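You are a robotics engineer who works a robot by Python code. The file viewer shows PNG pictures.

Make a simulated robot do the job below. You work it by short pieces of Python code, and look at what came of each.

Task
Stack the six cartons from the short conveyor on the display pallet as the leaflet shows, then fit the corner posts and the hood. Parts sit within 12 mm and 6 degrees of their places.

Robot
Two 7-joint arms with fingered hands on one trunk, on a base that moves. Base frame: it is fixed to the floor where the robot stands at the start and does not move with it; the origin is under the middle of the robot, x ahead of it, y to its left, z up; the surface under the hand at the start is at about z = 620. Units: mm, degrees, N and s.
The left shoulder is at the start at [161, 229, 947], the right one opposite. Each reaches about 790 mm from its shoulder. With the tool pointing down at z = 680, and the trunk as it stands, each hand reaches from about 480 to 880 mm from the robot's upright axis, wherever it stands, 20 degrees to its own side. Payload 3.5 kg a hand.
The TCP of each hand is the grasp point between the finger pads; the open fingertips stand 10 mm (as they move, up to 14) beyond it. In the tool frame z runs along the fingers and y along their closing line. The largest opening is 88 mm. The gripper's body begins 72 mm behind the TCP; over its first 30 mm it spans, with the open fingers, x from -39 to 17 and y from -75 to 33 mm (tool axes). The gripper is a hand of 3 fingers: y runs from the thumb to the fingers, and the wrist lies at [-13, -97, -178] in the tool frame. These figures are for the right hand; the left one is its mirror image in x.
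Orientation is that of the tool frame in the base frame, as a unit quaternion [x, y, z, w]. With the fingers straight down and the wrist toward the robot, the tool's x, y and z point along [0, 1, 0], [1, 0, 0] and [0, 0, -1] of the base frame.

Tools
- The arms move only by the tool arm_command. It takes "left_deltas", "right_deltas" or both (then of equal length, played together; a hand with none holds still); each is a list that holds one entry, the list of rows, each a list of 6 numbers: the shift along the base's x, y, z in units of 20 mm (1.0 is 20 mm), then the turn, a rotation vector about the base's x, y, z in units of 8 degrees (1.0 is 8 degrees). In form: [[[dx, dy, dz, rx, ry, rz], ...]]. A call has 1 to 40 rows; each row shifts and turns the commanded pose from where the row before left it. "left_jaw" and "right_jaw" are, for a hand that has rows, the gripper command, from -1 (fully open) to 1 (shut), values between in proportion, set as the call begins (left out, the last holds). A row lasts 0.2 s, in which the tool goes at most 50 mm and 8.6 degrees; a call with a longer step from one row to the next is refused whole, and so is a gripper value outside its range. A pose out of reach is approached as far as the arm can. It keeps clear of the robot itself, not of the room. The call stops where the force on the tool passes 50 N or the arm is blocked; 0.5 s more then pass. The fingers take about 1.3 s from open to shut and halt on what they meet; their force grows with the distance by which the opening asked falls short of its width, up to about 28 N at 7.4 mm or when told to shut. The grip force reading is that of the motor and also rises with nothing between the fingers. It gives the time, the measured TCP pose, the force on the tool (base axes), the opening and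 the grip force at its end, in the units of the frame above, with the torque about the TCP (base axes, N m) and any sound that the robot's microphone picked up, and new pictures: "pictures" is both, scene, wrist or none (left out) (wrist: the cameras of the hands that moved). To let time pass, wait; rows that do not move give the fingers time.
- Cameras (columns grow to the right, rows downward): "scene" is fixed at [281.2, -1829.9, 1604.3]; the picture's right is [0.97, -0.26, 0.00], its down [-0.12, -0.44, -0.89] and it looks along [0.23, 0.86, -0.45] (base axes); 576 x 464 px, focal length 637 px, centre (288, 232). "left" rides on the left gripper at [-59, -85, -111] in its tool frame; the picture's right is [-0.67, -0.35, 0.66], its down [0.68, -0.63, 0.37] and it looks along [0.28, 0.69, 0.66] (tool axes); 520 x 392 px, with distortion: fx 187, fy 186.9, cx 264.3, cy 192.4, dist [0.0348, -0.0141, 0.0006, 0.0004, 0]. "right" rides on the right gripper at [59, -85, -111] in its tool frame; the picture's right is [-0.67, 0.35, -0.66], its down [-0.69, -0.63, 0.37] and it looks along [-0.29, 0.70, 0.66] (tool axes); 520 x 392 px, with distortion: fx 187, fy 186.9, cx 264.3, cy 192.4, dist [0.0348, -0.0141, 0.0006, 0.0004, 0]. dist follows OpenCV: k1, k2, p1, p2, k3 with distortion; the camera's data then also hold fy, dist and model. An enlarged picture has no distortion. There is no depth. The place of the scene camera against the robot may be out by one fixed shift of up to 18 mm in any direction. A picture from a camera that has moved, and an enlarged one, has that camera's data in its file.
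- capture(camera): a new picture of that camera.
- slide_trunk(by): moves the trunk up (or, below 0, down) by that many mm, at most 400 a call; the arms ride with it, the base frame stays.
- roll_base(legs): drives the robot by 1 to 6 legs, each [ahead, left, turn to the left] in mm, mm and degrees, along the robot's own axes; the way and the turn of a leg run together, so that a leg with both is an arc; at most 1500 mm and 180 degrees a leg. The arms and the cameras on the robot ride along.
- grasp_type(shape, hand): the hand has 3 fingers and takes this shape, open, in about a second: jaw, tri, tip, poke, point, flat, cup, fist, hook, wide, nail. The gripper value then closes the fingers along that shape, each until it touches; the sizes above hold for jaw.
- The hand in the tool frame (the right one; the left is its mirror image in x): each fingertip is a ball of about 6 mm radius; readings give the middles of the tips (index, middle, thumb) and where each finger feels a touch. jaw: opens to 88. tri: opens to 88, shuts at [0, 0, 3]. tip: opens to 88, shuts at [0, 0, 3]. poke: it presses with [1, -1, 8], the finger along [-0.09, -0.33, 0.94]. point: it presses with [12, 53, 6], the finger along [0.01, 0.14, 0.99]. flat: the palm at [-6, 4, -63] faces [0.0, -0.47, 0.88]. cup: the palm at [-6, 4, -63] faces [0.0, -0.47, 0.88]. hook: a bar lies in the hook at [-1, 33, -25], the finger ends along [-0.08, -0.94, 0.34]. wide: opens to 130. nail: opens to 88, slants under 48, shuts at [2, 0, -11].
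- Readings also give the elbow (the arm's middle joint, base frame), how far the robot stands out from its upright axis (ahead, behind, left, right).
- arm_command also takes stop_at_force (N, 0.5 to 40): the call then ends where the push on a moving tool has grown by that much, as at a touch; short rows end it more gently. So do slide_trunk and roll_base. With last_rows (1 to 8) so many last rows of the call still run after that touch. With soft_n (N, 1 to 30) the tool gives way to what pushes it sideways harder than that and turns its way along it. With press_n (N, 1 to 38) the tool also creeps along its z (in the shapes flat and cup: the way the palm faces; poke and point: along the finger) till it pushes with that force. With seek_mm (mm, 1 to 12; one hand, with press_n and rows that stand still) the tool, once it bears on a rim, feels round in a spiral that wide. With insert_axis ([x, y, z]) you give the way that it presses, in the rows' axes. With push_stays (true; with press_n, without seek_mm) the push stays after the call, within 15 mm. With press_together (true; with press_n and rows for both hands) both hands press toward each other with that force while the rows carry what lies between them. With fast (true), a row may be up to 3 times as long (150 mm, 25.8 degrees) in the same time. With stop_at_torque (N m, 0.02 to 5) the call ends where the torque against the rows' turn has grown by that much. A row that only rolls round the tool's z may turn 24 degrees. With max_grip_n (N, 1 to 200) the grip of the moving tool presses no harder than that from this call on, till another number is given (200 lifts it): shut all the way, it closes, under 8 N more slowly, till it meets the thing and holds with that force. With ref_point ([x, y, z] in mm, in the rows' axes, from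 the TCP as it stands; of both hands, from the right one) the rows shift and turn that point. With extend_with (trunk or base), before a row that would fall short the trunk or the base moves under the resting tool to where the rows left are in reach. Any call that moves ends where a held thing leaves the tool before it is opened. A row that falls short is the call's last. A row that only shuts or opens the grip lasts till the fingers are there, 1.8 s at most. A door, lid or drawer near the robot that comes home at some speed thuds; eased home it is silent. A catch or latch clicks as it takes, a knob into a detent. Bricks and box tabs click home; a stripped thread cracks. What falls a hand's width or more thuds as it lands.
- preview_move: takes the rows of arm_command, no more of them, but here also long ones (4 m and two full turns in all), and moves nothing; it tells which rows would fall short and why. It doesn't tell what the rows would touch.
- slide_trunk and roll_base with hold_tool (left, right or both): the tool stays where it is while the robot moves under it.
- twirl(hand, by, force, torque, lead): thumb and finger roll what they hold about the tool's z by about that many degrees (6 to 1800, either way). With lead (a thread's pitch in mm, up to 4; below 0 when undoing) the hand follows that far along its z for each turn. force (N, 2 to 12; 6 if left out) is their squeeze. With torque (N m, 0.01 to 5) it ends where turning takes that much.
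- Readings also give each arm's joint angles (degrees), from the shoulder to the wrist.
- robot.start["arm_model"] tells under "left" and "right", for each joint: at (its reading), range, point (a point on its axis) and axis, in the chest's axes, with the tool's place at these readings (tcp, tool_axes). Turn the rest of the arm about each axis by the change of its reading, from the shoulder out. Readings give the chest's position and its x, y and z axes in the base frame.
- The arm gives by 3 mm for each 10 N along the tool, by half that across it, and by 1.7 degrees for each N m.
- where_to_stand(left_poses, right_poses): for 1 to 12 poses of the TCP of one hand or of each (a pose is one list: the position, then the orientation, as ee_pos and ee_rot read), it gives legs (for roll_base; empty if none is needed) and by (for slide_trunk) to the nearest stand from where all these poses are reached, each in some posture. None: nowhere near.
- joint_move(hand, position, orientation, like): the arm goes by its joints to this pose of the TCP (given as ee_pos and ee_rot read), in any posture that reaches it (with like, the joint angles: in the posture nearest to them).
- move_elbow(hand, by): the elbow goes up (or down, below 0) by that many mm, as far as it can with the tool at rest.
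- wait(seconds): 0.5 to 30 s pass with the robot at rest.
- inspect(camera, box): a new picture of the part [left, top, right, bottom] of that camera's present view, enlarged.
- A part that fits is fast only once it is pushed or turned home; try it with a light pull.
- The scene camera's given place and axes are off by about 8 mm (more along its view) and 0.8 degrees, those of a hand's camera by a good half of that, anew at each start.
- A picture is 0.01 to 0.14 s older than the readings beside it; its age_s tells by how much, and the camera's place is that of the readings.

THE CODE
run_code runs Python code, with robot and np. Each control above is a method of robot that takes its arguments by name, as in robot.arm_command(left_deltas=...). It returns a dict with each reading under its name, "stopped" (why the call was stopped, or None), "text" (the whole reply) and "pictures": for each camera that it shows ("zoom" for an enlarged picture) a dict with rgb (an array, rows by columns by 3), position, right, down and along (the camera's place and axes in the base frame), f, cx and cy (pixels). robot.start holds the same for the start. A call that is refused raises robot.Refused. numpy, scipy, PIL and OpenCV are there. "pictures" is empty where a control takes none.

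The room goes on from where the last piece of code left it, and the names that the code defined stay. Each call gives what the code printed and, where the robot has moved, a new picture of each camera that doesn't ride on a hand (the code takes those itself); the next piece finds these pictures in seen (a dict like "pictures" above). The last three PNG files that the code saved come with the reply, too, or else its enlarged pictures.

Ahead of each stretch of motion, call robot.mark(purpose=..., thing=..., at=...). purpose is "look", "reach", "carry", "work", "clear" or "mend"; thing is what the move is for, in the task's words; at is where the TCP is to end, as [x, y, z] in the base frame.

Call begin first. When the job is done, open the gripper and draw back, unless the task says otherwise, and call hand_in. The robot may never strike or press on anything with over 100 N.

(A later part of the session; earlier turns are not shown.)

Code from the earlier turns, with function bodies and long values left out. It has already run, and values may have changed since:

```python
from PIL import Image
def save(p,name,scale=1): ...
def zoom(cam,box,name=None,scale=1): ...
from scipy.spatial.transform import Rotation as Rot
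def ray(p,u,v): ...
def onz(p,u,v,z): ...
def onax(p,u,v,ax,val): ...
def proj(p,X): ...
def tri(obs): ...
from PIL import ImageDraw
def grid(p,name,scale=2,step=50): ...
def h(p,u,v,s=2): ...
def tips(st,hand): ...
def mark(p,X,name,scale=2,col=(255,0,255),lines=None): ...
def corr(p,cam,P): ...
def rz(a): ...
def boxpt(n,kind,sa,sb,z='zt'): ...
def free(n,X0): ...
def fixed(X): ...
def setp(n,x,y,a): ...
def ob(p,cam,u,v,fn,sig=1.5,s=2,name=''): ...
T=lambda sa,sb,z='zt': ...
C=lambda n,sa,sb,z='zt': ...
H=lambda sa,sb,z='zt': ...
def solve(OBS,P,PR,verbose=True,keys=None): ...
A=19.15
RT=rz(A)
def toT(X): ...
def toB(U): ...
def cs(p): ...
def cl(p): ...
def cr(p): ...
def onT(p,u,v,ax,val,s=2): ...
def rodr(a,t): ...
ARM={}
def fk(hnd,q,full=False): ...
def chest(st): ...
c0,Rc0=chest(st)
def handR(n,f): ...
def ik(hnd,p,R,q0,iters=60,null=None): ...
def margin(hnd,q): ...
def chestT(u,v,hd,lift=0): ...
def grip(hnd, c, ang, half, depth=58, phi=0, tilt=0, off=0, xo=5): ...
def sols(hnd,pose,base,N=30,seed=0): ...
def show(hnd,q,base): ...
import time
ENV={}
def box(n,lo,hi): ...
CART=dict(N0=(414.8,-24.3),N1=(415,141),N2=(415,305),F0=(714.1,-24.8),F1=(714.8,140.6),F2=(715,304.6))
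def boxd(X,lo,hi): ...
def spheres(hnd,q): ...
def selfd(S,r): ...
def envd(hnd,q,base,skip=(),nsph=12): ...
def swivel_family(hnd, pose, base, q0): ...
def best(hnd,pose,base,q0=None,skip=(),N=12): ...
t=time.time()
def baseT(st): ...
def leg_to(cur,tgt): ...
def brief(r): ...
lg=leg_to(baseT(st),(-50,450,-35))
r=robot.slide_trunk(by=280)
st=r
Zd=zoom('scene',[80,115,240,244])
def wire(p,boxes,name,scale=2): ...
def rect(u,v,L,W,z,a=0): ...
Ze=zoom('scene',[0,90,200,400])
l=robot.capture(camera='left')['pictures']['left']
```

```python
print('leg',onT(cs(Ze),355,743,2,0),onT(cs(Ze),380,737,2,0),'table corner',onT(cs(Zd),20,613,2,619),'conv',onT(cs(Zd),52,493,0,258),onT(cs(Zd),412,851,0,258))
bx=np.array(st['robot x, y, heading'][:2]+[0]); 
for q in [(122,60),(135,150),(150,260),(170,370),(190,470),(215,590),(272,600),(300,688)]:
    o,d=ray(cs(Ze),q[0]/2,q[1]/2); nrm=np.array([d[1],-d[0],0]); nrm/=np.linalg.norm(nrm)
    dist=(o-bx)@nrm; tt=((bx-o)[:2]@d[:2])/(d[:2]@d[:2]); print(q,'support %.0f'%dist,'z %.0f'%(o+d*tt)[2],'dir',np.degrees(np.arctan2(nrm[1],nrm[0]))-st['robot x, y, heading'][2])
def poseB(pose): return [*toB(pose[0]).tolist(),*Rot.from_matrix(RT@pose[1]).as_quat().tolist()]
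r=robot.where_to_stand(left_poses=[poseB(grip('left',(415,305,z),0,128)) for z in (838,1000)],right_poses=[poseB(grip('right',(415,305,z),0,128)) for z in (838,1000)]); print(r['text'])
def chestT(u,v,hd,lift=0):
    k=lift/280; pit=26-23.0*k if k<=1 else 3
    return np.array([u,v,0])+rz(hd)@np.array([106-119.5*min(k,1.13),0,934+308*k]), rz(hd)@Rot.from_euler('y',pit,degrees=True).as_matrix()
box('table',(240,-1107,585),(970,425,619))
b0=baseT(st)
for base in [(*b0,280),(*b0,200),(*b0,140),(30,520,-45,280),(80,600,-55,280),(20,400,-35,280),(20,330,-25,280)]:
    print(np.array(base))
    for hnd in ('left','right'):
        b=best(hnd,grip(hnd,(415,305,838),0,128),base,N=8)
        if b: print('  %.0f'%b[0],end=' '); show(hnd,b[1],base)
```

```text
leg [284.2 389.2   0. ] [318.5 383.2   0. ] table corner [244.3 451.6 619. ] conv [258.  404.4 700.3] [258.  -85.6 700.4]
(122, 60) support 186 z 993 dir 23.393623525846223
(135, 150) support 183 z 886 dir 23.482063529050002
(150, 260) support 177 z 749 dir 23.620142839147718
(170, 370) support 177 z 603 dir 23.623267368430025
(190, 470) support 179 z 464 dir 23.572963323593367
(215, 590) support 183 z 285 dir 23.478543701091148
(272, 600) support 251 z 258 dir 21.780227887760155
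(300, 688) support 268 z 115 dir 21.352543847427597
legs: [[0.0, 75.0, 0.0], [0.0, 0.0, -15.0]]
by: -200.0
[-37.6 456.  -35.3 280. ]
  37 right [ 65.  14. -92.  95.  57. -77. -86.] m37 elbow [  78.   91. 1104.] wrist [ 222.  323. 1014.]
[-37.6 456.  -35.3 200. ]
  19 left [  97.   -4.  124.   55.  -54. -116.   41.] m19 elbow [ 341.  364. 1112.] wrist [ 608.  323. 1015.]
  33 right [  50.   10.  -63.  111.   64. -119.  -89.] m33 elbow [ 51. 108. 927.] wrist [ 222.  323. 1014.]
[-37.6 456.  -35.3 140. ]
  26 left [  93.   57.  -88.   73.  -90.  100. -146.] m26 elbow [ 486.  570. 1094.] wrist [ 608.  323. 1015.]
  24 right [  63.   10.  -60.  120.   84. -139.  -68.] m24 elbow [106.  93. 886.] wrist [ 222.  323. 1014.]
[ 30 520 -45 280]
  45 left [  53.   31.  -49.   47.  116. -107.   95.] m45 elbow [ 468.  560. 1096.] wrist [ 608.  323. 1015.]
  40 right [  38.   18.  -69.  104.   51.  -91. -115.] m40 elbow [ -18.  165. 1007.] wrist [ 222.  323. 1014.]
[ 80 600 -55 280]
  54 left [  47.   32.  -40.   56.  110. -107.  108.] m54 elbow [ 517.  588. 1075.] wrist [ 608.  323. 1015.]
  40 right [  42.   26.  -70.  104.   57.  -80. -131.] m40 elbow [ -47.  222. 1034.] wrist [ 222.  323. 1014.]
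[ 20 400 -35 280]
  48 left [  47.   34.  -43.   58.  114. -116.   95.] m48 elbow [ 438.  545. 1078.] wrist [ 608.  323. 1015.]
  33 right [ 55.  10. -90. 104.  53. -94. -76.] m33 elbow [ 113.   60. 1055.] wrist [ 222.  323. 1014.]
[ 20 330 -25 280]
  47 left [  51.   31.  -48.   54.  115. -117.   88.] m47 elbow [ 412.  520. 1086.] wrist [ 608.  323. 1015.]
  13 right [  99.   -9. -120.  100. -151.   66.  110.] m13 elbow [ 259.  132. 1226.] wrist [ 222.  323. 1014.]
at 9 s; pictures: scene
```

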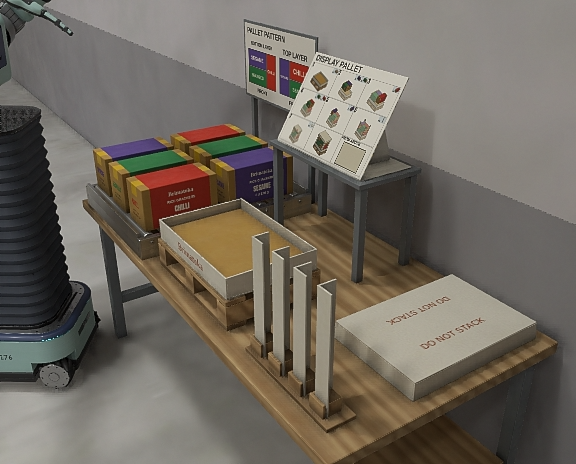

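```python
from scipy.spatial.transform import Slerp
box('table',(240,-1107,585),(970,452,619))
def rrect(hx,hy,r,n=6):
    pts=[]
    for (sx,sy,a0) in [(1,1,0),(-1,1,90),(-1,-1,180),(1,-1,270)]:
        for a in np.linspace(a0,a0+90,n): pts.append([sx*(hx-r)+r*np.cos(np.radians(a)),sy*(hy-r)+r*np.sin(np.radians(a)),0])
    pts=np.array(pts); out=[]
    for i in range(len(pts)):
        for t in np.linspace(0,1,8,endpoint=False): out.append(pts[i]*(1-t)+pts[(i+1)%len(pts)]*t)
    return np.array(out)
FOOT=rrect(240,185,30); COL=rrect(170,150,70)
def baseclear(b):
    F=FOOT@rz(b[2]).T+[b[0],b[1],0]; Cc=COL@rz(b[2]).T+[b[0],b[1],0]
    legs=min(boxd(F,np.array([284,v0,-50]),np.array([950,v0+42,50])).min() for v0 in (384,-1085))
    return round(legs), round(boxd(Cc,np.array([240,-1107,-50]),np.array([970,452,50])).min())
def legpath(cur,lg,n=12):
    out=[];u,v,hd=cur
    for i in range(n):
        d=rz(hd+lg[2]/n/2)@np.array([lg[0],lg[1],0])/n; u+=d[0]; v+=d[1]; hd+=lg[2]/n; out.append((u,v,hd))
    return out
def track(hnd,poses,bases,q0,skip=(),pr=False):
    q=np.array(q0,float); mm=1e9; sd=1e9; ed=(1e9,); me=0
    for pose,base in zip(poses,bases):
        c,Rc=chestT(*base); q,e=ik(hnd,Rc.T@(pose[0]-c),Rc.T@pose[1],q,iters=14,null=3)
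        S,r=spheres(hnd,q); mm=min(mm,margin(hnd,q)); sd=min(sd,selfd(S,r)); ed=min(ed,envd(hnd,q,base,skip,10)); me=max(me,e)
        if pr: print(q.round(0),round(e),round(selfd(S,r)),envd(hnd,q,base,skip,10))
    return q,dict(err=round(me,1),margin=round(mm),self=round(sd),env=ed)
def lerp_pose(a,b,n):
    s=Slerp([0,1],Rot.from_matrix([a[1],b[1]])); return [(a[0]*(1-t)+b[0]*t,s(t).as_matrix()) for t in np.linspace(0,1,n+1)[1:]]
def cur(hnd,s=None):
    s=s or st; return toT(s[hnd+'_ee_pos']), RT.T@Rot.from_quat(s[hnd+'_ee_rot']).as_matrix()
def ride(pose,b0,b1):
    R=rz(b1[2]-b0[2]); return R@(pose[0]-[b0[0],b0[1],0])+[b1[0],b1[1],0], R@pose[1]
G=lambda hnd,c,ang,off=0,phi=0: grip(hnd,c,ang,128.5,tilt=-5,off=off,phi=phi)
for bp in [(30,560,-45),(60,600,-50),(90,640,-58)]:
  for bq in [(-10,-323,0),(-10,-400,12)]:
    print(bp,baseclear(bp),bq,baseclear(bq))
    for hnd in ('left','right'):
        p0=ride(cur(hnd),b0,bp); pre=G(hnd,(415,305,938),0,6); g=G(hnd,(415,305,838),0); up=G(hnd,(415,305,1010),0)
        ps=lerp_pose(p0,pre,20)+lerp_pose(pre,g,3)
        q1,i1=track(hnd,ps,[(*bp,280)]*len(ps),st[hnd+'_joint angles'])
        ps=lerp_pose(g,up,4); q2,i2=track(hnd,ps,[(*bp,280)]*4,q1)
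        p1=ride(up,bp,bq); pre=G(hnd,(504,-323,960),90); pl=G(hnd,(504,-323,886),90)
        ps=lerp_pose(p1,pre,10)+lerp_pose(pre,pl,3); q3,i3=track(hnd,ps,[(*bq,280)]*13,q2)
        print('  ',hnd,q1.round(0),i1,'\n        ',q3.round(0),i2['margin'],i3)
```

```text
(30, 560, -45) (35, 55) (-10, -323, 0) (529, 80)
   left [ 60.  27. -59.  40. 116. -98.  93.] {'err': np.float64(0.0), 'margin': 33, 'self': 97, 'env': (90, 'F2', 8)} 
         [ 70.  42. -84.  77. 114. -63. 150.] 29 {'err': np.float64(0.0), 'margin': 14, 'self': 152, 'env': (145, 'leaf0', 9)}
   right [-66. 147.  65. 118.  84. -67. 172.] {'err': np.float64(434.8), 'margin': 0, 'self': 135, 'env': (341, 'N1', 8)} 
         [-66. 147.  49.  88. 159. -28. 113.] 0 {'err': np.float64(302.9), 'margin': 0, 'self': 144, 'env': (222, 'post0', 8)}
(30, 560, -45) (35, 55) (-10, -400, 12) (505, 66)
   left [ 60.  27. -59.  40. 116. -98.  93.] {'err': np.float64(0.0), 'margin': 33, 'self': 97, 'env': (90, 'F2', 8)} 
         [ 66.  30. -70.  60. 115. -79. 137.] 29 {'err': np.float64(0.0), 'margin': 27, 'self': 132, 'env': (145, 'leaf0', 9)}
   right [-66. 147.  65. 118.  84. -67. 172.] {'err': np.float64(434.8), 'margin': 0, 'self': 135, 'env': (341, 'N1', 8)} 
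         [-66. 147.  47.  93. 150. -21. 127.] 0 {'err': np.float64(270.6), 'margin': 0, 'self': 145, 'env': (217, 'leaf3', 9)}
(60, 600, -50) (41, 59) (-10, -323, 0) (529, 80)
   left [ 59.  30. -62.  47. 117. -94.  99.] {'err': np.float64(0.0), 'margin': 34, 'self': 97, 'env': (90, 'F2', 8)} 
         [ 71.  42. -86.  77. 115. -62. 150.] 29 {'err': np.float64(0.0), 'margin': 15, 'self': 152, 'env': (145, 'leaf0', 9)}
   right [-66. 147.  65. 117.  83. -64. 172.] {'err': np.float64(418.0), 'margin': 0, 'self': 135, 'env': (337, 'N1', 8)} 
         [-66. 147.  49.  88. 159. -28. 113.] 0 {'err': np.float64(302.9), 'margin': 0, 'self': 144, 'env': (223, 'post0', 8)}
(60, 600, -50) (41, 59) (-10, -400, 12) (505, 66)
   left [ 59.  30. -62.  47. 117. -94.  99.] {'err': np.float64(0.0), 'margin': 34, 'self': 97, 'env': (90, 'F2', 8)} 
         [ 67.  30. -71.  60. 115. -79. 137.] 29 {'err': np.float64(0.0), 'margin': 27, 'self': 132, 'env': (145, 'leaf0', 9)}
   right [-66. 147.  65. 117.  83. -64. 172.] {'err': np.float64(418.0), 'margin': 0, 'self': 135, 'env': (337, 'N1', 8)} 
         [-66. 147.  47.  93. 150. -21. 127.] 0 {'err': np.float64(268.5), 'margin': 0, 'self': 143, 'env': (217, 'leaf3', 9)}
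(90, 640, -58) (46, 69) (-10, -323, 0) (529, 80)
   left [ 57.  38. -65.  56. 118. -88. 106.] {'err': np.float64(0.0), 'margin': 34, 'self': 97, 'env': (90, 'F2', 8)} 
         [ 72.  42. -87.  77. 116. -61. 149.] 29 {'err': np.float64(0.0), 'margin': 16, 'self': 152, 'env': (145, 'leaf0', 9)}
   right [-66. 147.  65. 115.  83. -60. 172.] {'err': np.float64(408.9), 'margin': 0, 'self': 135, 'env': (351, 'N1', 8)} 
         [-66. 147.  49.  88. 159. -28. 113.] 0 {'err': np.float64(302.9), 'margin': 0, 'self': 142, 'env': (231, 'post0', 8)}
(90, 640, -58) (46, 69) (-10, -400, 12) (505, 66)
   left [ 57.  38. -65.  56. 118. -88. 106.] {'err': np.float64(0.0), 'margin': 34, 'self': 97, 'env': (90, 'F2', 8)} 
         [ 67.  30. -72.  60. 116. -78. 136.] 29 {'err': np.float64(0.0), 'margin': 28, 'self': 133, 'env': (145, 'leaf0', 9)}
   right [-66. 147.  65. 115.  83. -60. 172.] {'err': np.float64(408.9), 'margin': 0, 'self': 135, 'env': (351, 'N1', 8)} 
         [-66. 147.  47.  93. 150. -21. 127.] 0 {'err': np.float64(268.5), 'margin': 0, 'self': 142, 'env': (217, 'leaf3', 9)}
at 9 s; pictures: none, as the robot has not moved
```

```python
def drive(tgts,dry=False):
    global st
    c=baseT(st); legs=[]; mn=[1e9,1e9]
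    for t_ in tgts:
        lg=leg_to(c,t_); legs.append(lg)
        for b in legpath(c,lg): mn=np.minimum(mn,baseclear(b))
        c=t_
    print('legs',np.array(legs).tolist(),'clear',mn)
    if dry: return
    assert min(mn)>15
    r=robot.roll_base(legs=legs); st=r; brief(r); return r
def rows_of(poses,p0):
    rows=[]; a=p0
    for b in poses:
        dp=toB(b[0]-a[0]); dr=toB(np.degrees(Rot.from_matrix(b[1]@a[1].T).as_rotvec()))
        rows.append([*(dp/20).tolist(),*(dr/8).tolist()]); a=b
    return rows
def smooth_path(pts,rad=40,m=400):
    pts=[np.array(p,float) for p in pts]; out=[pts[0]]
    for i in range(1,len(pts)-1):
        a,b,c=pts[i-1],pts[i],pts[i+1]; la=np.linalg.norm(b-a); lc=np.linalg.norm(c-b)
        if la<1e-6 or lc<1e-6: continue
        r_=rad[i-1] if hasattr(rad,'__len__') else rad
        p=b+(a-b)/la*min(r_,la*(0.5 if i>1 else 0.9)); q=b+(c-b)/lc*min(r_,lc*(0.5 if i<len(pts)-2 else 0.9))
        for t in np.linspace(0,1,12): out.append((1-t)**2*p+2*t*(1-t)*b+t*t*q)
    out.append(pts[-1]); out=np.array(out); s=np.r_[0,np.cumsum(np.linalg.norm(np.diff(out,axis=0),axis=1))]
    return (lambda t: np.array([np.interp(t*s[-1],s,out[:,k]) for k in range(3)])), s[-1]
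def ease(n,a=0.2):
    t=(np.arange(n)+.5)/n; w=np.minimum(1,np.minimum(t/a+0.15,(1-t)/a+0.15)); return np.cumsum(w)/w.sum()
def plan(p0,way,R1,n,rad=40,rot=(0,1),ref=(0,0,0),Rmid=None):
    # path of a tool point ref through way points; the turn runs over the share rot of the way
    ref=np.array(ref,float); f,L=smooth_path([p0[0]+p0[1]@ref]+list(way),rad)
    Rs=[p0[1]]+([Rmid] if Rmid is not None else [])+[R1]; s=Slerp(np.linspace(0,1,len(Rs)),Rot.from_matrix(Rs)); out=[]
    for t in ease(n):
        R=s(np.clip((t-rot[0])/(rot[1]-rot[0]),0,1)).as_matrix(); out.append((f(t)-R@ref,R))
    return out
def chk(rows):
    a=np.array(rows); return round(20*np.linalg.norm(a[:,:3],axis=1).max(),1), round(8*np.linalg.norm(a[:,3:],axis=1).max(),1)
robot.mark(purpose='reach',thing='sesame carton',at=toB([415,305,900]).tolist())
drive([(60,600,-50)])
TIP=np.array([0,82,-15.])
ps={};rw={}
for hnd in ('left','right'):
    pre=G(hnd,(415,305,928),0,6); tp=pre[0]+pre[1]@TIP
    ps[hnd]=plan(cur(hnd),[tp+[0,0,60],tp],pre[1],32,ref=TIP,rot=(0,0.95)); rw[hnd]=rows_of(ps[hnd],cur(hnd)); print(chk(rw[hnd]),cur(hnd)[0])
print(robot.preview_move(left_deltas=[rw['left']],right_deltas=[rw['right']])['text'])
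```

```text
legs [[-25.941733804302196, 172.52358581415885, -14.650000000000006]] clear [36. 56.]
stopped: None t 10.8 base [ 50.3 597.7 -49.8] trunk [-318.0, 137.0]
  left [ 443.9  192.5 1399.1] F [-0.1  0.3 -0.2] q [ 125.   36.  -73.   55.  123. -111.   83.] op 0.1 0.0
  right [  37.4   84.5 1298. ] F [0.3 0.5 0.4] q [  1. 116.  35. 115. 132. -91.  66.] op 0.1 0.1
(np.float64(18.7), np.float64(2.9)) [ 443.9  192.5 1399.1]
(np.float64(23.9), np.float64(5.2)) [  37.4   84.5 1298. ]
right hand would fall short: row 15, 16, 17, 18, 19, 20, 21, 22, 23, 24, 25, 26, 27, 28, 29, 31 (row 15: joint 2 at its end (1 is at the shoulder); short by 19.0 mm and 5.0 degrees; another posture of the arm reaches the last pose; with extend_with the robot looks for a place from which the rows are in reach)
left fingertips at the last pose, as now bent (base frame): [[429.0, 474.0, 876.0], [422.0, 491.0, 868.0], [438.0, 451.0, 914.0]]
right fingertips at the last pose, as now bent (base frame): [[163.0, 378.0, 879.0], [151.0, 396.0, 869.0], [170.0, 355.0, 917.0]]
at 11 s; pictures: scene
```

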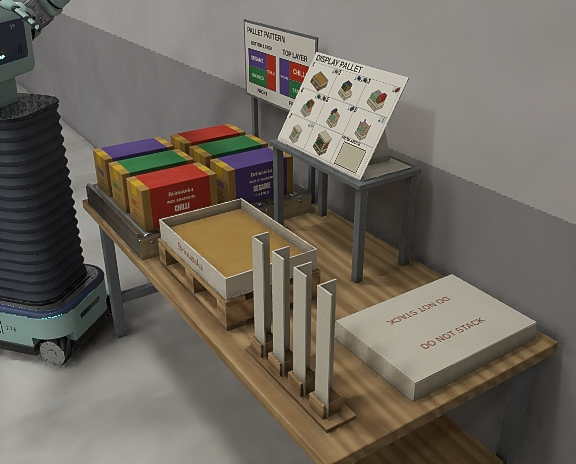

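```python
def base4(s=None):
    s=s or st; return (*baseT(s),-s['trunk travel left (down, up)'][0]-40)
def jcheck(hnd,qa,qb,base,skip=()):
    c,Rc=chestT(*base); out=[]
    for t in np.linspace(0,1,11):
        q=np.array(qa)*(1-t)+np.array(qb)*t; p,R=fk(hnd,q); S,r=spheres(hnd,q)
        print((c+Rc@(p+R@TIP)).round(0),round(selfd(S,r)),envd(hnd,q,base,skip))
pre=G('right',(415,305,975),0,8)
b=best('right',pre,base4(),q0=[45,22,-75,105,56,-85,-120]); print(b); 
g=best('right',G('right',(415,305,838),0,0),base4(),q0=b[1]); print(g)
jcheck('right',st['right_joint angles'],b[1],base4())
```

```text
(29.07765995631658, array([  41.5,   16.1,  -43.9,  114.9,   85.2, -130.2, -111.6]))
(44.84301963327846, array([  47. ,   24.4,  -70. ,   99.2,   63.3,  -84.5, -125. ]))
[  88.   31. 1314.] 192 (574, 'N1', 11)
[  63.    9. 1264.] 205 (544, 'N0', 11)
[  52.    3. 1202.] 212 (501, 'N0', 11)
[  56.   14. 1134.] 212 (449, 'N0', 11)
[  72.   40. 1069.] 206 (391, 'N0', 11)
[  97.   78. 1011.] 194 (331, 'N1', 11)
[125. 124. 965.] 177 (275, 'N1', 11)
[157. 171. 932.] 157 (224, 'N1', 11)
[191. 217. 913.] 134 (183, 'N1', 11)
[230. 263. 908.] 111 (159, 'N2', 11)
[272. 310. 917.] 88 (158, 'N2', 11)
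at 11 s; pictures: none, as the robot has not moved
```

```python
def jmove(hnd,pose,like=None):
    global st
    pb=poseB(pose); kw=dict(like=[float(x) for x in like]) if like is not None else {}
    r=robot.joint_move(hand=hnd,position=pb[:3],orientation=pb[3:],**kw); st=r; brief(r); return r
def move(ps,preview=True,dry=False,quiet=False,start=None,**kw):
    global st
    args={}
    for hnd,poses in ps.items():
        rows=rows_of(poses,(start or {}).get(hnd) or cur(hnd)); args[hnd+'_deltas']=[rows]
        c=chk(rows); assert c[0]<50 and (c[1]<8.6),c
    if preview or dry:
        tx=robot.preview_move(**args)['text']
        if 'short' in tx or dry: print(tx)
        if 'short' in tx: raise Exception('preview')
    if dry: return
    r=robot.arm_command(**args,**kw); st=r
    if not quiet: brief(r)
    return r
robot.mark(purpose='reach',thing='sesame carton',at=toB(pre[0]).tolist())
jmove('right',pre,like=[44,20,-58,110,72,-108,-118])
ps={}
for hnd in ('left','right'):
    pre=G(hnd,(415,305,920),0,6); tp=pre[0]+pre[1]@TIP
    ps[hnd]=plan(cur(hnd),[tp+[0,0,70],tp] if hnd=='left' else [tp],pre[1],18,ref=TIP,rot=(0,0.92))
move(ps)
for hnd in ('left','right'): print(toT(tips(st,hnd)))
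Zs=zoom('scene',[70,80,230,209]); mark(cs(Zs),np.vstack([tips(st,'left'),tips(st,'right')]),'a.png')
BX=[rect(u,v,256.5,127,837.6) for u,v in CART.values()]
wire(cl(robot.capture(camera='left')['pictures']['left']),BX,'b.png'); wire(cr(robot.capture(camera='right')['pictures']['right']),BX,'c.png')
```

```text
stopped: None t 14.5 base [ 50.3 597.6 -49.8] trunk [-318.0, 137.0]
  left [ 450.2  197.2 1398.3] F [ 0.2 -0.2  0.3] q [ 125.   36.  -73.   56.  123. -111.   83.] op 0.1 0.1
  right [329.7 310.2 976.7] F [ 0.2  0.3 -0.3] q [  57.   29.  -61.  117.   85. -107. -107.] op 0.1 0.0
stopped: None t 18.7 base [ 50.3 597.6 -49.8] trunk [-318.0, 137.0]
  left [497.5 311.8 922.4] F [0.1 0.1 0.9] q [ 74.  44. -85.  63. 137. -87. 102.] op 0.1 0.0
  right [331.1 310.3 923.2] F [-0.   0.5 -0.8] q [  50.   28.  -64.  112.   75. -100. -115.] op 0.1 0.2
  * left joints allow a turn about the tool's z of [110.0, -40.0]
  * right joints allow a turn about the tool's z of [200.0, -180.0]
[[555.5 303.1 866.4]
 [555.1 320.5 857.7]
 [557.5 278.2 903.5]]
[[273.3 299.8 867.1]
 [269.5 320.2 857.6]
 [272.6 276.7 904.8]]
at 19 s; pictures: scene, a.png, b.png, c.png
```

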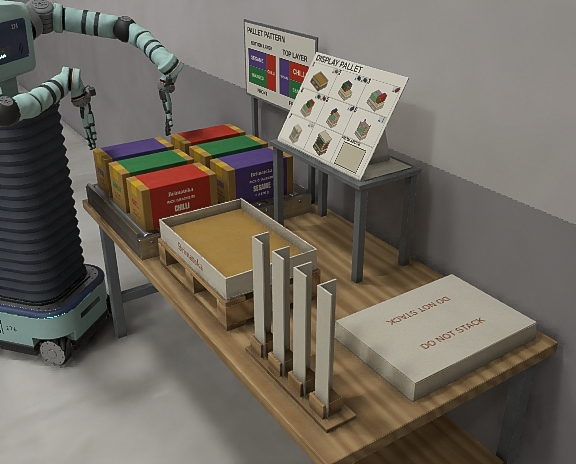

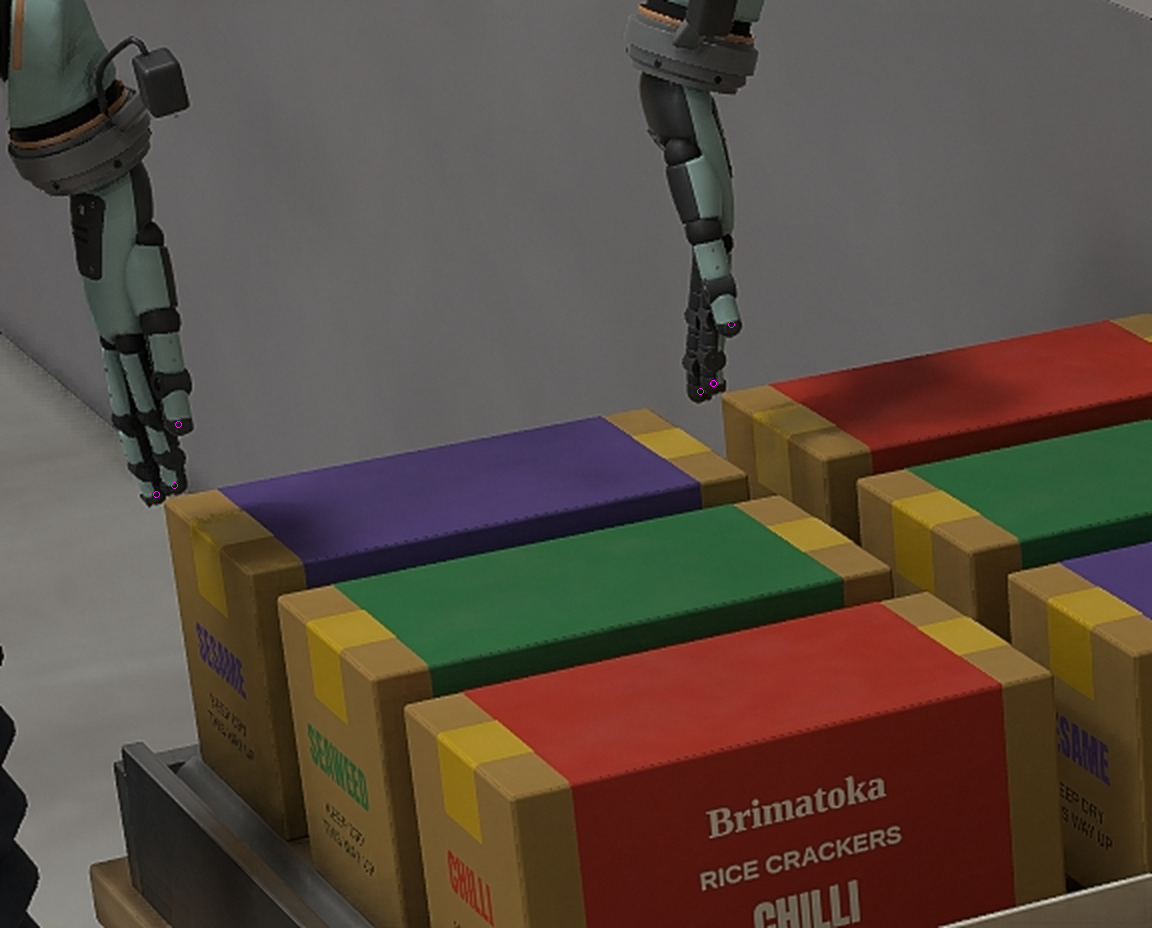

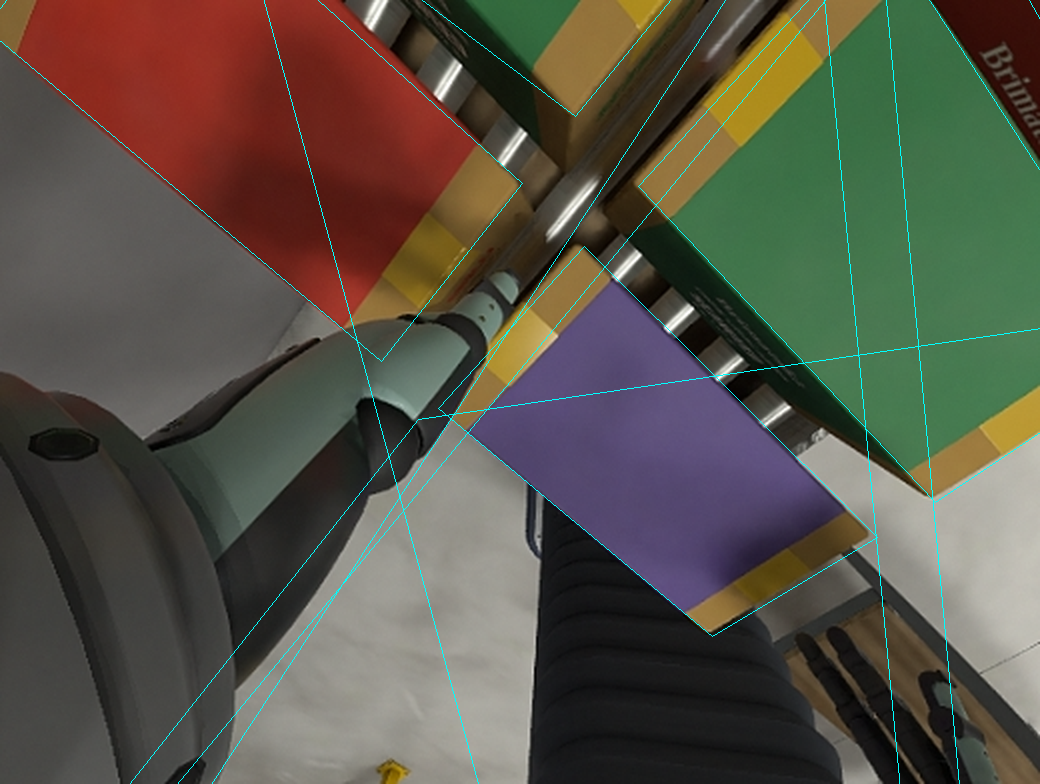

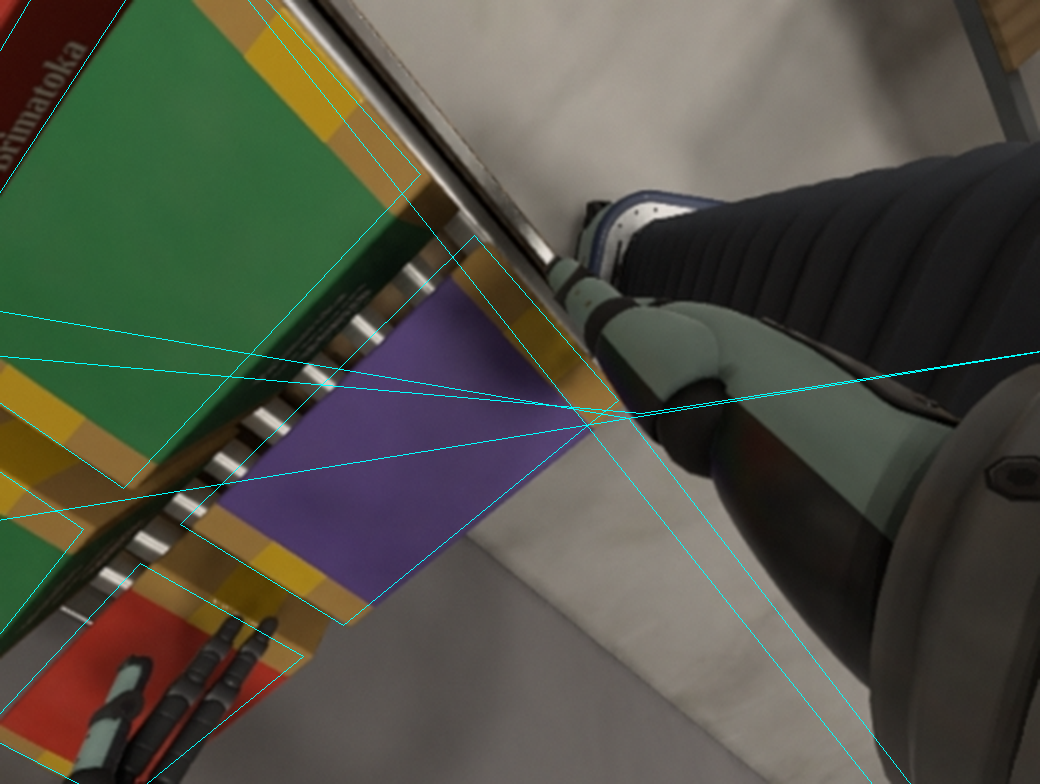

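```python
def snap(cam):
    return robot.capture(camera=cam)['pictures'][cam]
CAL=[('left',snap('left'),'N2pre'),('right',snap('right'),'N2pre')]
ZLa=zoom('left',[200,20,500,330]); ZRa=zoom('right',[20,40,330,340])
ps={hnd:lerp_pose(cur(hnd),G(hnd,(415,305,838),0,5),6) for hnd in ('left','right')}
robot.mark(purpose='reach',thing='sesame carton',at=toB(ps['right'][-1][0]).tolist())
r=move(ps,stop_at_force=8)
def refpt(c): return toB(np.array(c,float)-cur('right')[0]).tolist()
if r['stopped'] is None:
    robot.mark(purpose='work',thing='squeeze the sesame carton between both hands',at=st['right_ee_pos'])
    z=[[[0]*6]*7]
    r=robot.arm_command(left_deltas=z,right_deltas=z,press_n=18,press_together=True,ref_point=refpt((415,305,790))); st=r; print(r['text'])
    for hnd in ('left','right'): print(toT(tips(st,hnd)))
Zs=zoom('scene',[70,80,230,209]); mark(cs(Zs),np.vstack([tips(st,'left'),tips(st,'right')]),'a.png')
```

```text
stopped: None t 23.0 base [ 50.3 597.6 -49.8] trunk [-318.0, 137.0]
  left [497.2 308.8 841.8] F [0.9 0.2 0. ] q [ 67.  34. -84.  49. 132. -82.  93.] op 0.1 0.0
  right [336.2 312.7 841.6] F [-0.3 -0.5  0.2] q [  43.   24.  -68.  102.   62.  -88. -125.] op 0.1 0.0
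  * left joints allow a turn about the tool's z of [80.0, -20.0]
  * right joints allow a turn about the tool's z of [210.0, -180.0]
time_s: 24.9
left_ee_pos: [359.9, 452.8, 842.0]
left_ee_rot: [0.504, 0.723, -0.388, -0.269]
left_ft_force: [16.1, 5.0, 0.4]
left_mean force: [11.09, 3.11, -0.62]
left_ft_torque: [0.08, -0.18, 0.37]
left_opening: 80.5
left_grip_force: 0.1
left_shape: flat
left_fingertips: [[-10.0, 81.3, -21.1], [8.7, 88.8, -17.0], [-32.7, 49.1, -42.4]]
left_touch: [[-9.5, 77.5, -16.3], [9.2, 85.8, -11.6], [-30.8, 36.3, -44.1]]
left_joint angles: [67.2, 35.6, -84.4, 53.0, 130.6, -79.9, 96.3]
left_elbow: [297.2, 708.0, 1152.6]
right_ee_pos: [223.9, 405.9, 841.5]
right_ee_rot: [0.715, -0.515, 0.278, -0.382]
right_ft_force: [-16.0, -5.9, 2.7]
right_mean force: [-10.82, -4.18, 1.28]
right_ft_torque: [-0.12, 0.19, -0.47]
right_opening: 80.8
right_grip_force: 0.0
right_shape: flat
right_fingertips: [[10.4, 80.9, -22.0], [-10.0, 88.6, -15.7], [34.0, 48.8, -42.1]]
right_touch: [-, -, [29.1, 33.6, -44.7]]
right_joint angles: [44.4, 22.2, -67.6, 99.0, 62.0, -88.4, -124.2]
right_elbow: [-82.3, 195.7, 1031.8]
left joints allow a turn about the tool's z of: [90.0, -20.0]
right joints allow a turn about the tool's z of: [210.0, -180.0]
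trunk travel left (down, up): [-318.0, 137.0]
robot x, y, heading: [-148.5, 581.0, -30.6]
stands out: [610.0, 263.0, 405.0, 359.0]
chest position: [-154.3, 587.2, 1242.4]
chest axes: [[0.8598, -0.5077, -0.054], [0.5084, 0.8611, -0.0004], [0.0467, -0.0271, 0.9985]]
[[551.3 300.8 786. ]
 [551.7 319.5 777.5]
 [551.7 278.2 824.7]]
[[281.4 300.3 786.3]
 [282.7 320.6 776.4]
 [282.1 276.8 824.3]]
at 25 s; pictures: scene, a.png
```

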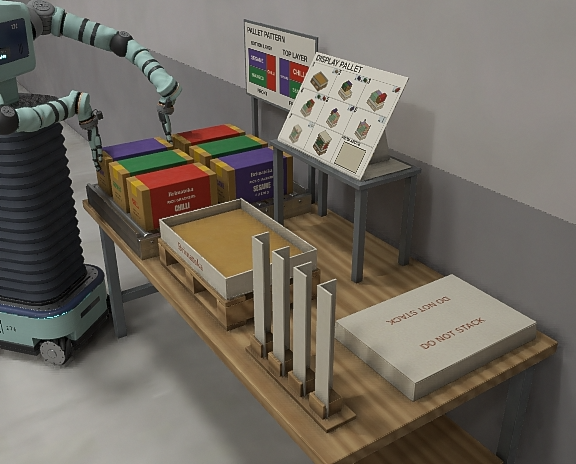

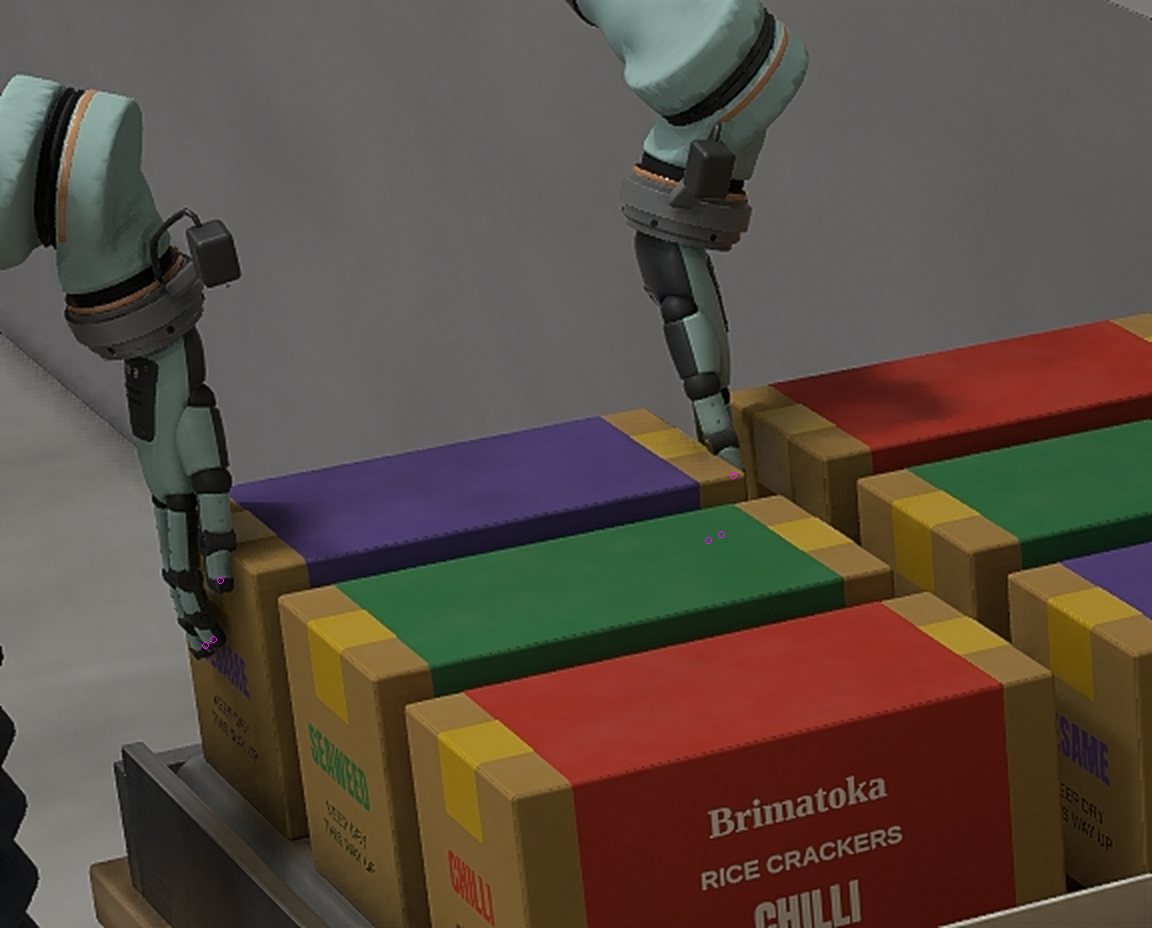

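```python
def cop(r,hnd):
    F=toT(r[hnd+'_ft_force']); M=toT(r[hnd+'_ft_torque'])*1000; return (cur(hnd,r)[0]+np.cross(F,M)/(F@F)).round(0),F
ps={}
for hnd,s,u in (('left',1,545),('right',-1,288)):
    p,R=cur(hnd); piv=np.array([u,300,820.]); out=[]
    for a in (2,4,4):
        dR=Rot.from_rotvec([0,np.radians(a*s),0]).as_matrix(); out.append((piv+dR@(p-piv),dR@R))
    ps[hnd]=out; print(hnd,p+R@TIP,out[-1][0]+out[-1][1]@TIP)
r=move(ps)
for hnd in ('left','right'): print(cop(r,hnd),r.get(hnd+'_touch'),toT(tips(r,hnd)))
```

```text
left [546.4 310.7 782. ] [543.8 310.7 782. ]
right [286.8 310.6 781.5] [289.5 310.6 781.5]
stopped: None t 26.0 base [ 50.3 597.6 -49.8] trunk [-318.0, 137.0]
  left [491.7 311.9 846.1] F [19.  -0.8 -1.4] q [ 66.  35. -82.  48. 135. -84.  93.] op 0.2 0.0
  right [343.9 311.  844.1] F [-19.2  -1.4   1.5] q [  43.   24.  -67.  101.   58.  -85. -125.] op 0.2 0.0
  * left_touch [[-10.8, 79.4, -16.8], [9.7, 86.7, -12.1], [-35.6, 38.8, -39.9]]
  * right_touch [[10.2, 78.8, -17.1], [-8.9, 86.9, -12.5], [35.2, 37.9, -39.2]]
  * left joints allow a turn about the tool's z of [90.0, -20.0]
  * right joints allow a turn about the tool's z of [200.0, -190.0]
(array([489., 283., 828.]), array([19. , -0.8, -1.4])) [[-10.8, 79.4, -16.8], [9.7, 86.7, -12.1], [-35.6, 38.8, -39.9]] [[550.8 303.4 785.7]
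 [551.1 322.2 776.5]
 [551.5 280.9 824. ]]
(array([345., 282., 826.]), array([-19.2,  -1.4,   1.5])) [[10.2, 78.8, -17.1], [-8.9, 86.9, -12.5], [35.2, 37.9, -39.2]] [[284.4 301.6 783.9]
 [284.6 320.  775.6]
 [284.5 277.7 822.9]]
at 26 s; pictures: scene
```

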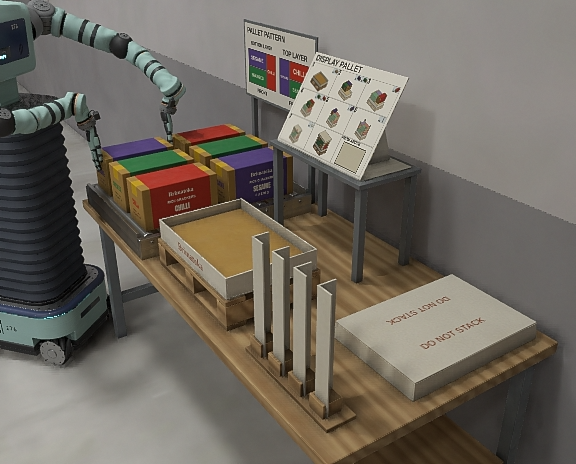

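```python
G=lambda hnd,c,ang,off=0,phi=0,half=128.3,depth=70: grip(hnd,c,ang,half,tilt=-1,off=off,phi=phi,xo=28,depth=depth)
c=(417.5,305,838)
ps={}
for hnd,s in (('left',1),('right',-1)):
    p,R=cur(hnd); g=G(hnd,c,0,2.5); print(p,g[0])
    w=(np.array([g[0][0]+s*3,p[1],p[2]]),g[1])
    ps[hnd]=lerp_pose((p,R),w,2)+lerp_pose(w,(g[0]+[s*3,0,0],g[1]),3)
robot.mark(purpose='mend',thing='centre the grip on the sesame carton',at=toB(ps['right'][-1][0]).tolist())
r=move(ps)
for hnd in ('left','right'): print(toT(tips(r,hnd)))
def squeeze(c,n=18,k=7):
    global st
    z=[[[0]*6]*k]
    r=robot.arm_command(left_deltas=z,right_deltas=z,press_n=n,press_together=True,ref_point=refpt(c)); st=r; brief(r)
    for hnd in ('left','right'): print(hnd,'cop',cop(r,hnd)[0],toT(tips(r,hnd)).round(1).tolist())
    return r
robot.mark(purpose='work',thing='squeeze the sesame carton between both hands',at=st['right_ee_pos'])
r=squeeze((417,305,800),20)
Zs=zoom('scene',[70,80,230,209]); wire(cs(Zs),BX,'a.png')
```

```text
[491.7 311.9 846.1] [501.3 333.  832.3]
[343.9 311.  844.1] [333.7 333.  832.3]
stopped: None t 27.5 base [ 50.3 597.6 -49.8] trunk [-318.0, 137.0]
  left [497.2 329.3 832.5] F [ 5.2 -1.8  1.8] q [ 64.  35. -81.  46. 135. -85.  89.] op 0.2 0.1
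  right [334.1 331.  834.2] F [-4.8 -1.6  1.5] q [  40.   24.  -70.  103.   52.  -82. -125.] op 0.2 0.0
  * left_touch [None, [8.2, 84.1, -8.8], [-40.3, 42.4, -33.6]]
  * right_touch [None, None, [40.7, 41.6, -32.5]]
  * left joints allow a turn about the tool's z of [80.0, -20.0]
  * right joints allow a turn about the tool's z of [210.0, -190.0]
[[551.1 318.8 772.1]
 [549.2 337.6 763.4]
 [550.6 290.8 812.5]]
[[278.3 320.6 772.2]
 [277.2 338.2 763.6]
 [280.2 290.  813.5]]
stopped: None t 29.4 base [ 50.3 597.6 -49.8] trunk [-318.0, 137.0]
  left [489.6 329.5 832.7] F [19.8 -1.3  0.3] q [ 64.  36. -82.  50. 135. -84.  91.] op 0.2 0.1
  right [340.9 332.6 832.4] F [-19.9  -0.3   0.5] q [  40.   22.  -69.  102.   53.  -83. -124.] op 80.4 0.0
  * left_mean force [13.68, 3.79, 0.1]
  * left_touch [None, [8.7, 87.2, -13.9], [-26.3, 25.5, -48.1]]
  * right_mean force [-12.84, -6.04, 1.83]
  * right_touch [[10.0, 79.4, -16.6], [-9.1, 87.8, -13.6], [26.6, 25.1, -46.5]]
  * left joints allow a turn about the tool's z of [80.0, -20.0]
  * right joints allow a turn about the tool's z of [200.0, -190.0]
left cop [488. 309. 830.] [[549.5, 319.0, 770.8], [549.3, 338.6, 762.1], [550.2, 296.5, 809.1]]
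right cop [341. 314. 814.] [[283.0, 322.5, 771.6], [283.4, 341.2, 763.1], [282.5, 300.0, 809.1]]
at 29 s; pictures: scene, a.png
```

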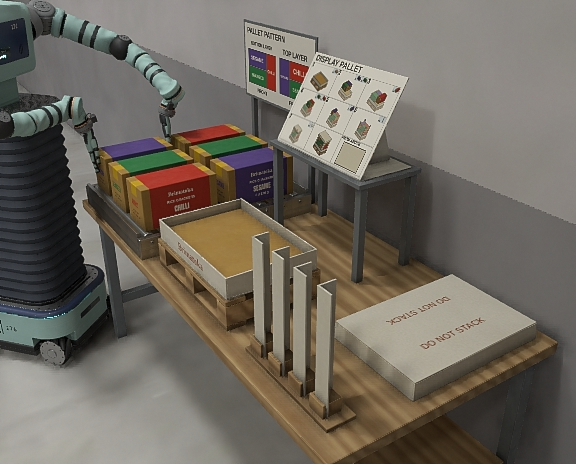

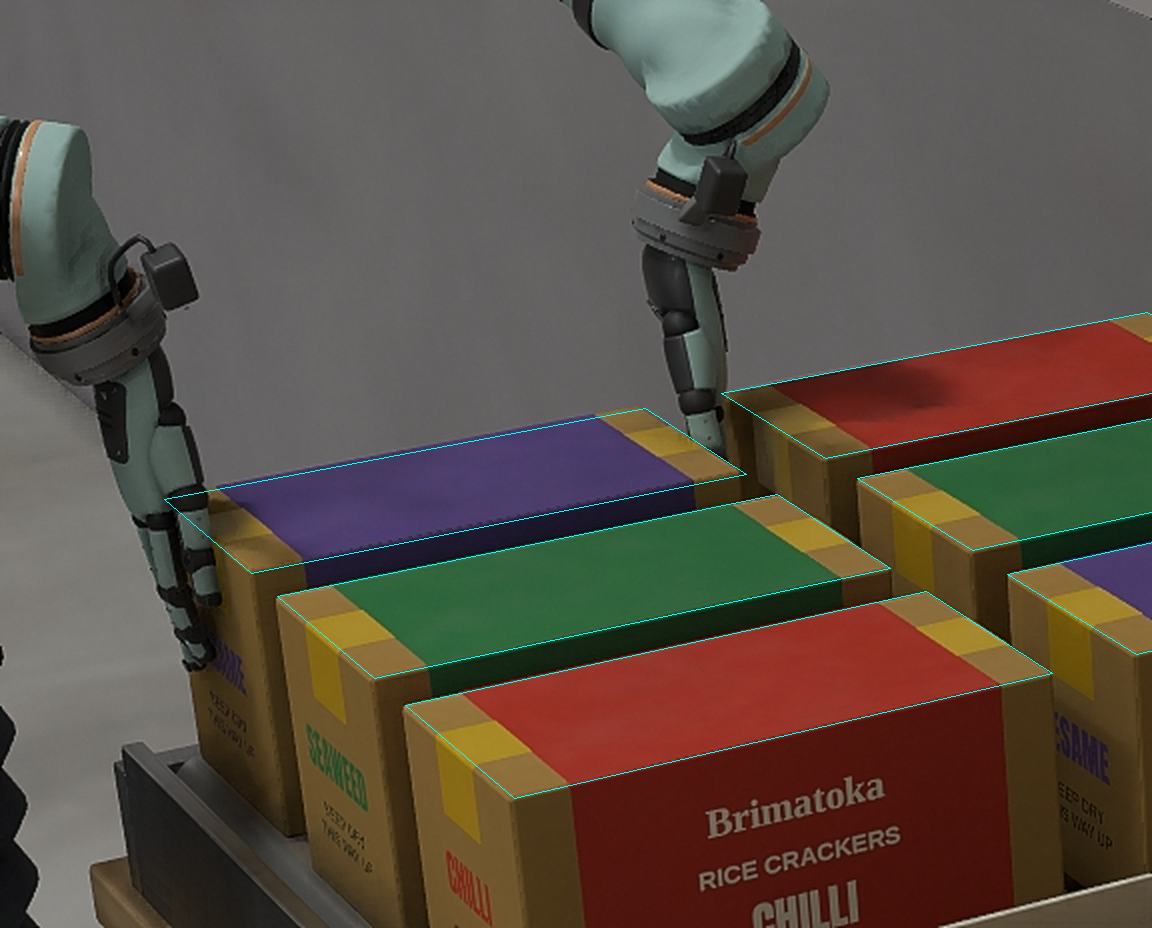

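```python
def carry(c0,way,dyaw=0,n=10,rad=40,rot=(0,1),press=20,dry=False,drot=None,**kw):
    # moves the point c0 (table frame) of the held thing through way points, turning by dyaw
    global st
    c0=np.array(c0,float)
    R1=rz(dyaw) if drot is None else drot
    path=plan((c0,np.eye(3)),way,R1,n,rad=rad,rot=rot)
    rows=rows_of(path,(c0,np.eye(3)))
    args={}
    for hnd in ('left','right'):
        p,R=cur(hnd); rr=rows_of([(c+Q@(p-c0),Q@R) for c,Q in path],(p,R)); args[hnd+'_deltas']=[rr]
        cc=chk(rr); assert cc[0]<50 and cc[1]<8.6,cc
    tx=robot.preview_move(**args)['text']
    if 'short' in tx or dry: print(tx)
    if 'short' in tx: raise Exception('preview')
    if dry: return
    r=robot.arm_command(left_deltas=[rows],right_deltas=[rows],press_n=press,press_together=True,ref_point=refpt(c0),**kw); st=r; brief(r)
    return r
ZLb=zoom('left',[200,20,520,392]); ZRb=zoom('right',[0,40,330,392]); st_g=st
robot.mark(purpose='carry',thing='sesame carton',at=(np.array(st['right_ee_pos'])+[0,0,175]).tolist())
r=carry((416.5,311,838),[(416.5,311,1013)],n=9)
for hnd in ('left','right'): print(hnd,'cop',cop(r,hnd)[0],toT(tips(r,hnd)).round(1).tolist())
Zs=zoom('scene',[60,50,220,179]); wire(cs(Zs),[rect(416.5,311,256.5,127,z) for z in (1013,874)],'a.png')
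ZLc=zoom('left',[200,20,520,392]); ZRc=zoom('right',[0,40,330,392])
Image.fromarray(np.vstack([np.hstack([ZLb['rgb'],ZRb['rgb']]),np.hstack([ZLc['rgb'],ZRc['rgb']])])).resize((1560,1176),Image.LANCZOS).save('b.png')
```

```text
stopped: None t 31.7 base [ 50.3 597.6 -49.8] trunk [-318.0, 137.0]
  left [ 492.7  330.7 1005.6] F [20.2  0.4 -3.5] q [ 78.  53. -80.  74. 146. -96. 111.] op 80.8 0.1
  right [ 342.2  331.8 1006.6] F [-20.3  -0.3  -4.4] q [  60.   28.  -62.  121.   83. -106. -102.] op 80.4 0.0
  * left_touch [[-7.9, 78.7, -16.9], [10.3, 86.6, -13.8], [-26.8, 26.7, -45.0]]
  * right_touch [[8.8, 79.3, -17.9], [-8.9, 87.6, -12.9], [22.0, 27.1, -46.5]]
  * left joints allow a turn about the tool's z of [130.0, -30.0]
  * right joints allow a turn about the tool's z of [190.0, -190.0]
left cop [ 492.  309. 1001.] [[550.2, 322.3, 944.4], [550.7, 340.4, 935.9], [549.6, 301.3, 981.2]]
right cop [ 344.  311. 1002.] [[285.7, 323.3, 945.8], [284.7, 341.4, 935.6], [284.1, 306.0, 980.9]]
at 32 s; pictures: scene, a.png, b.png
```

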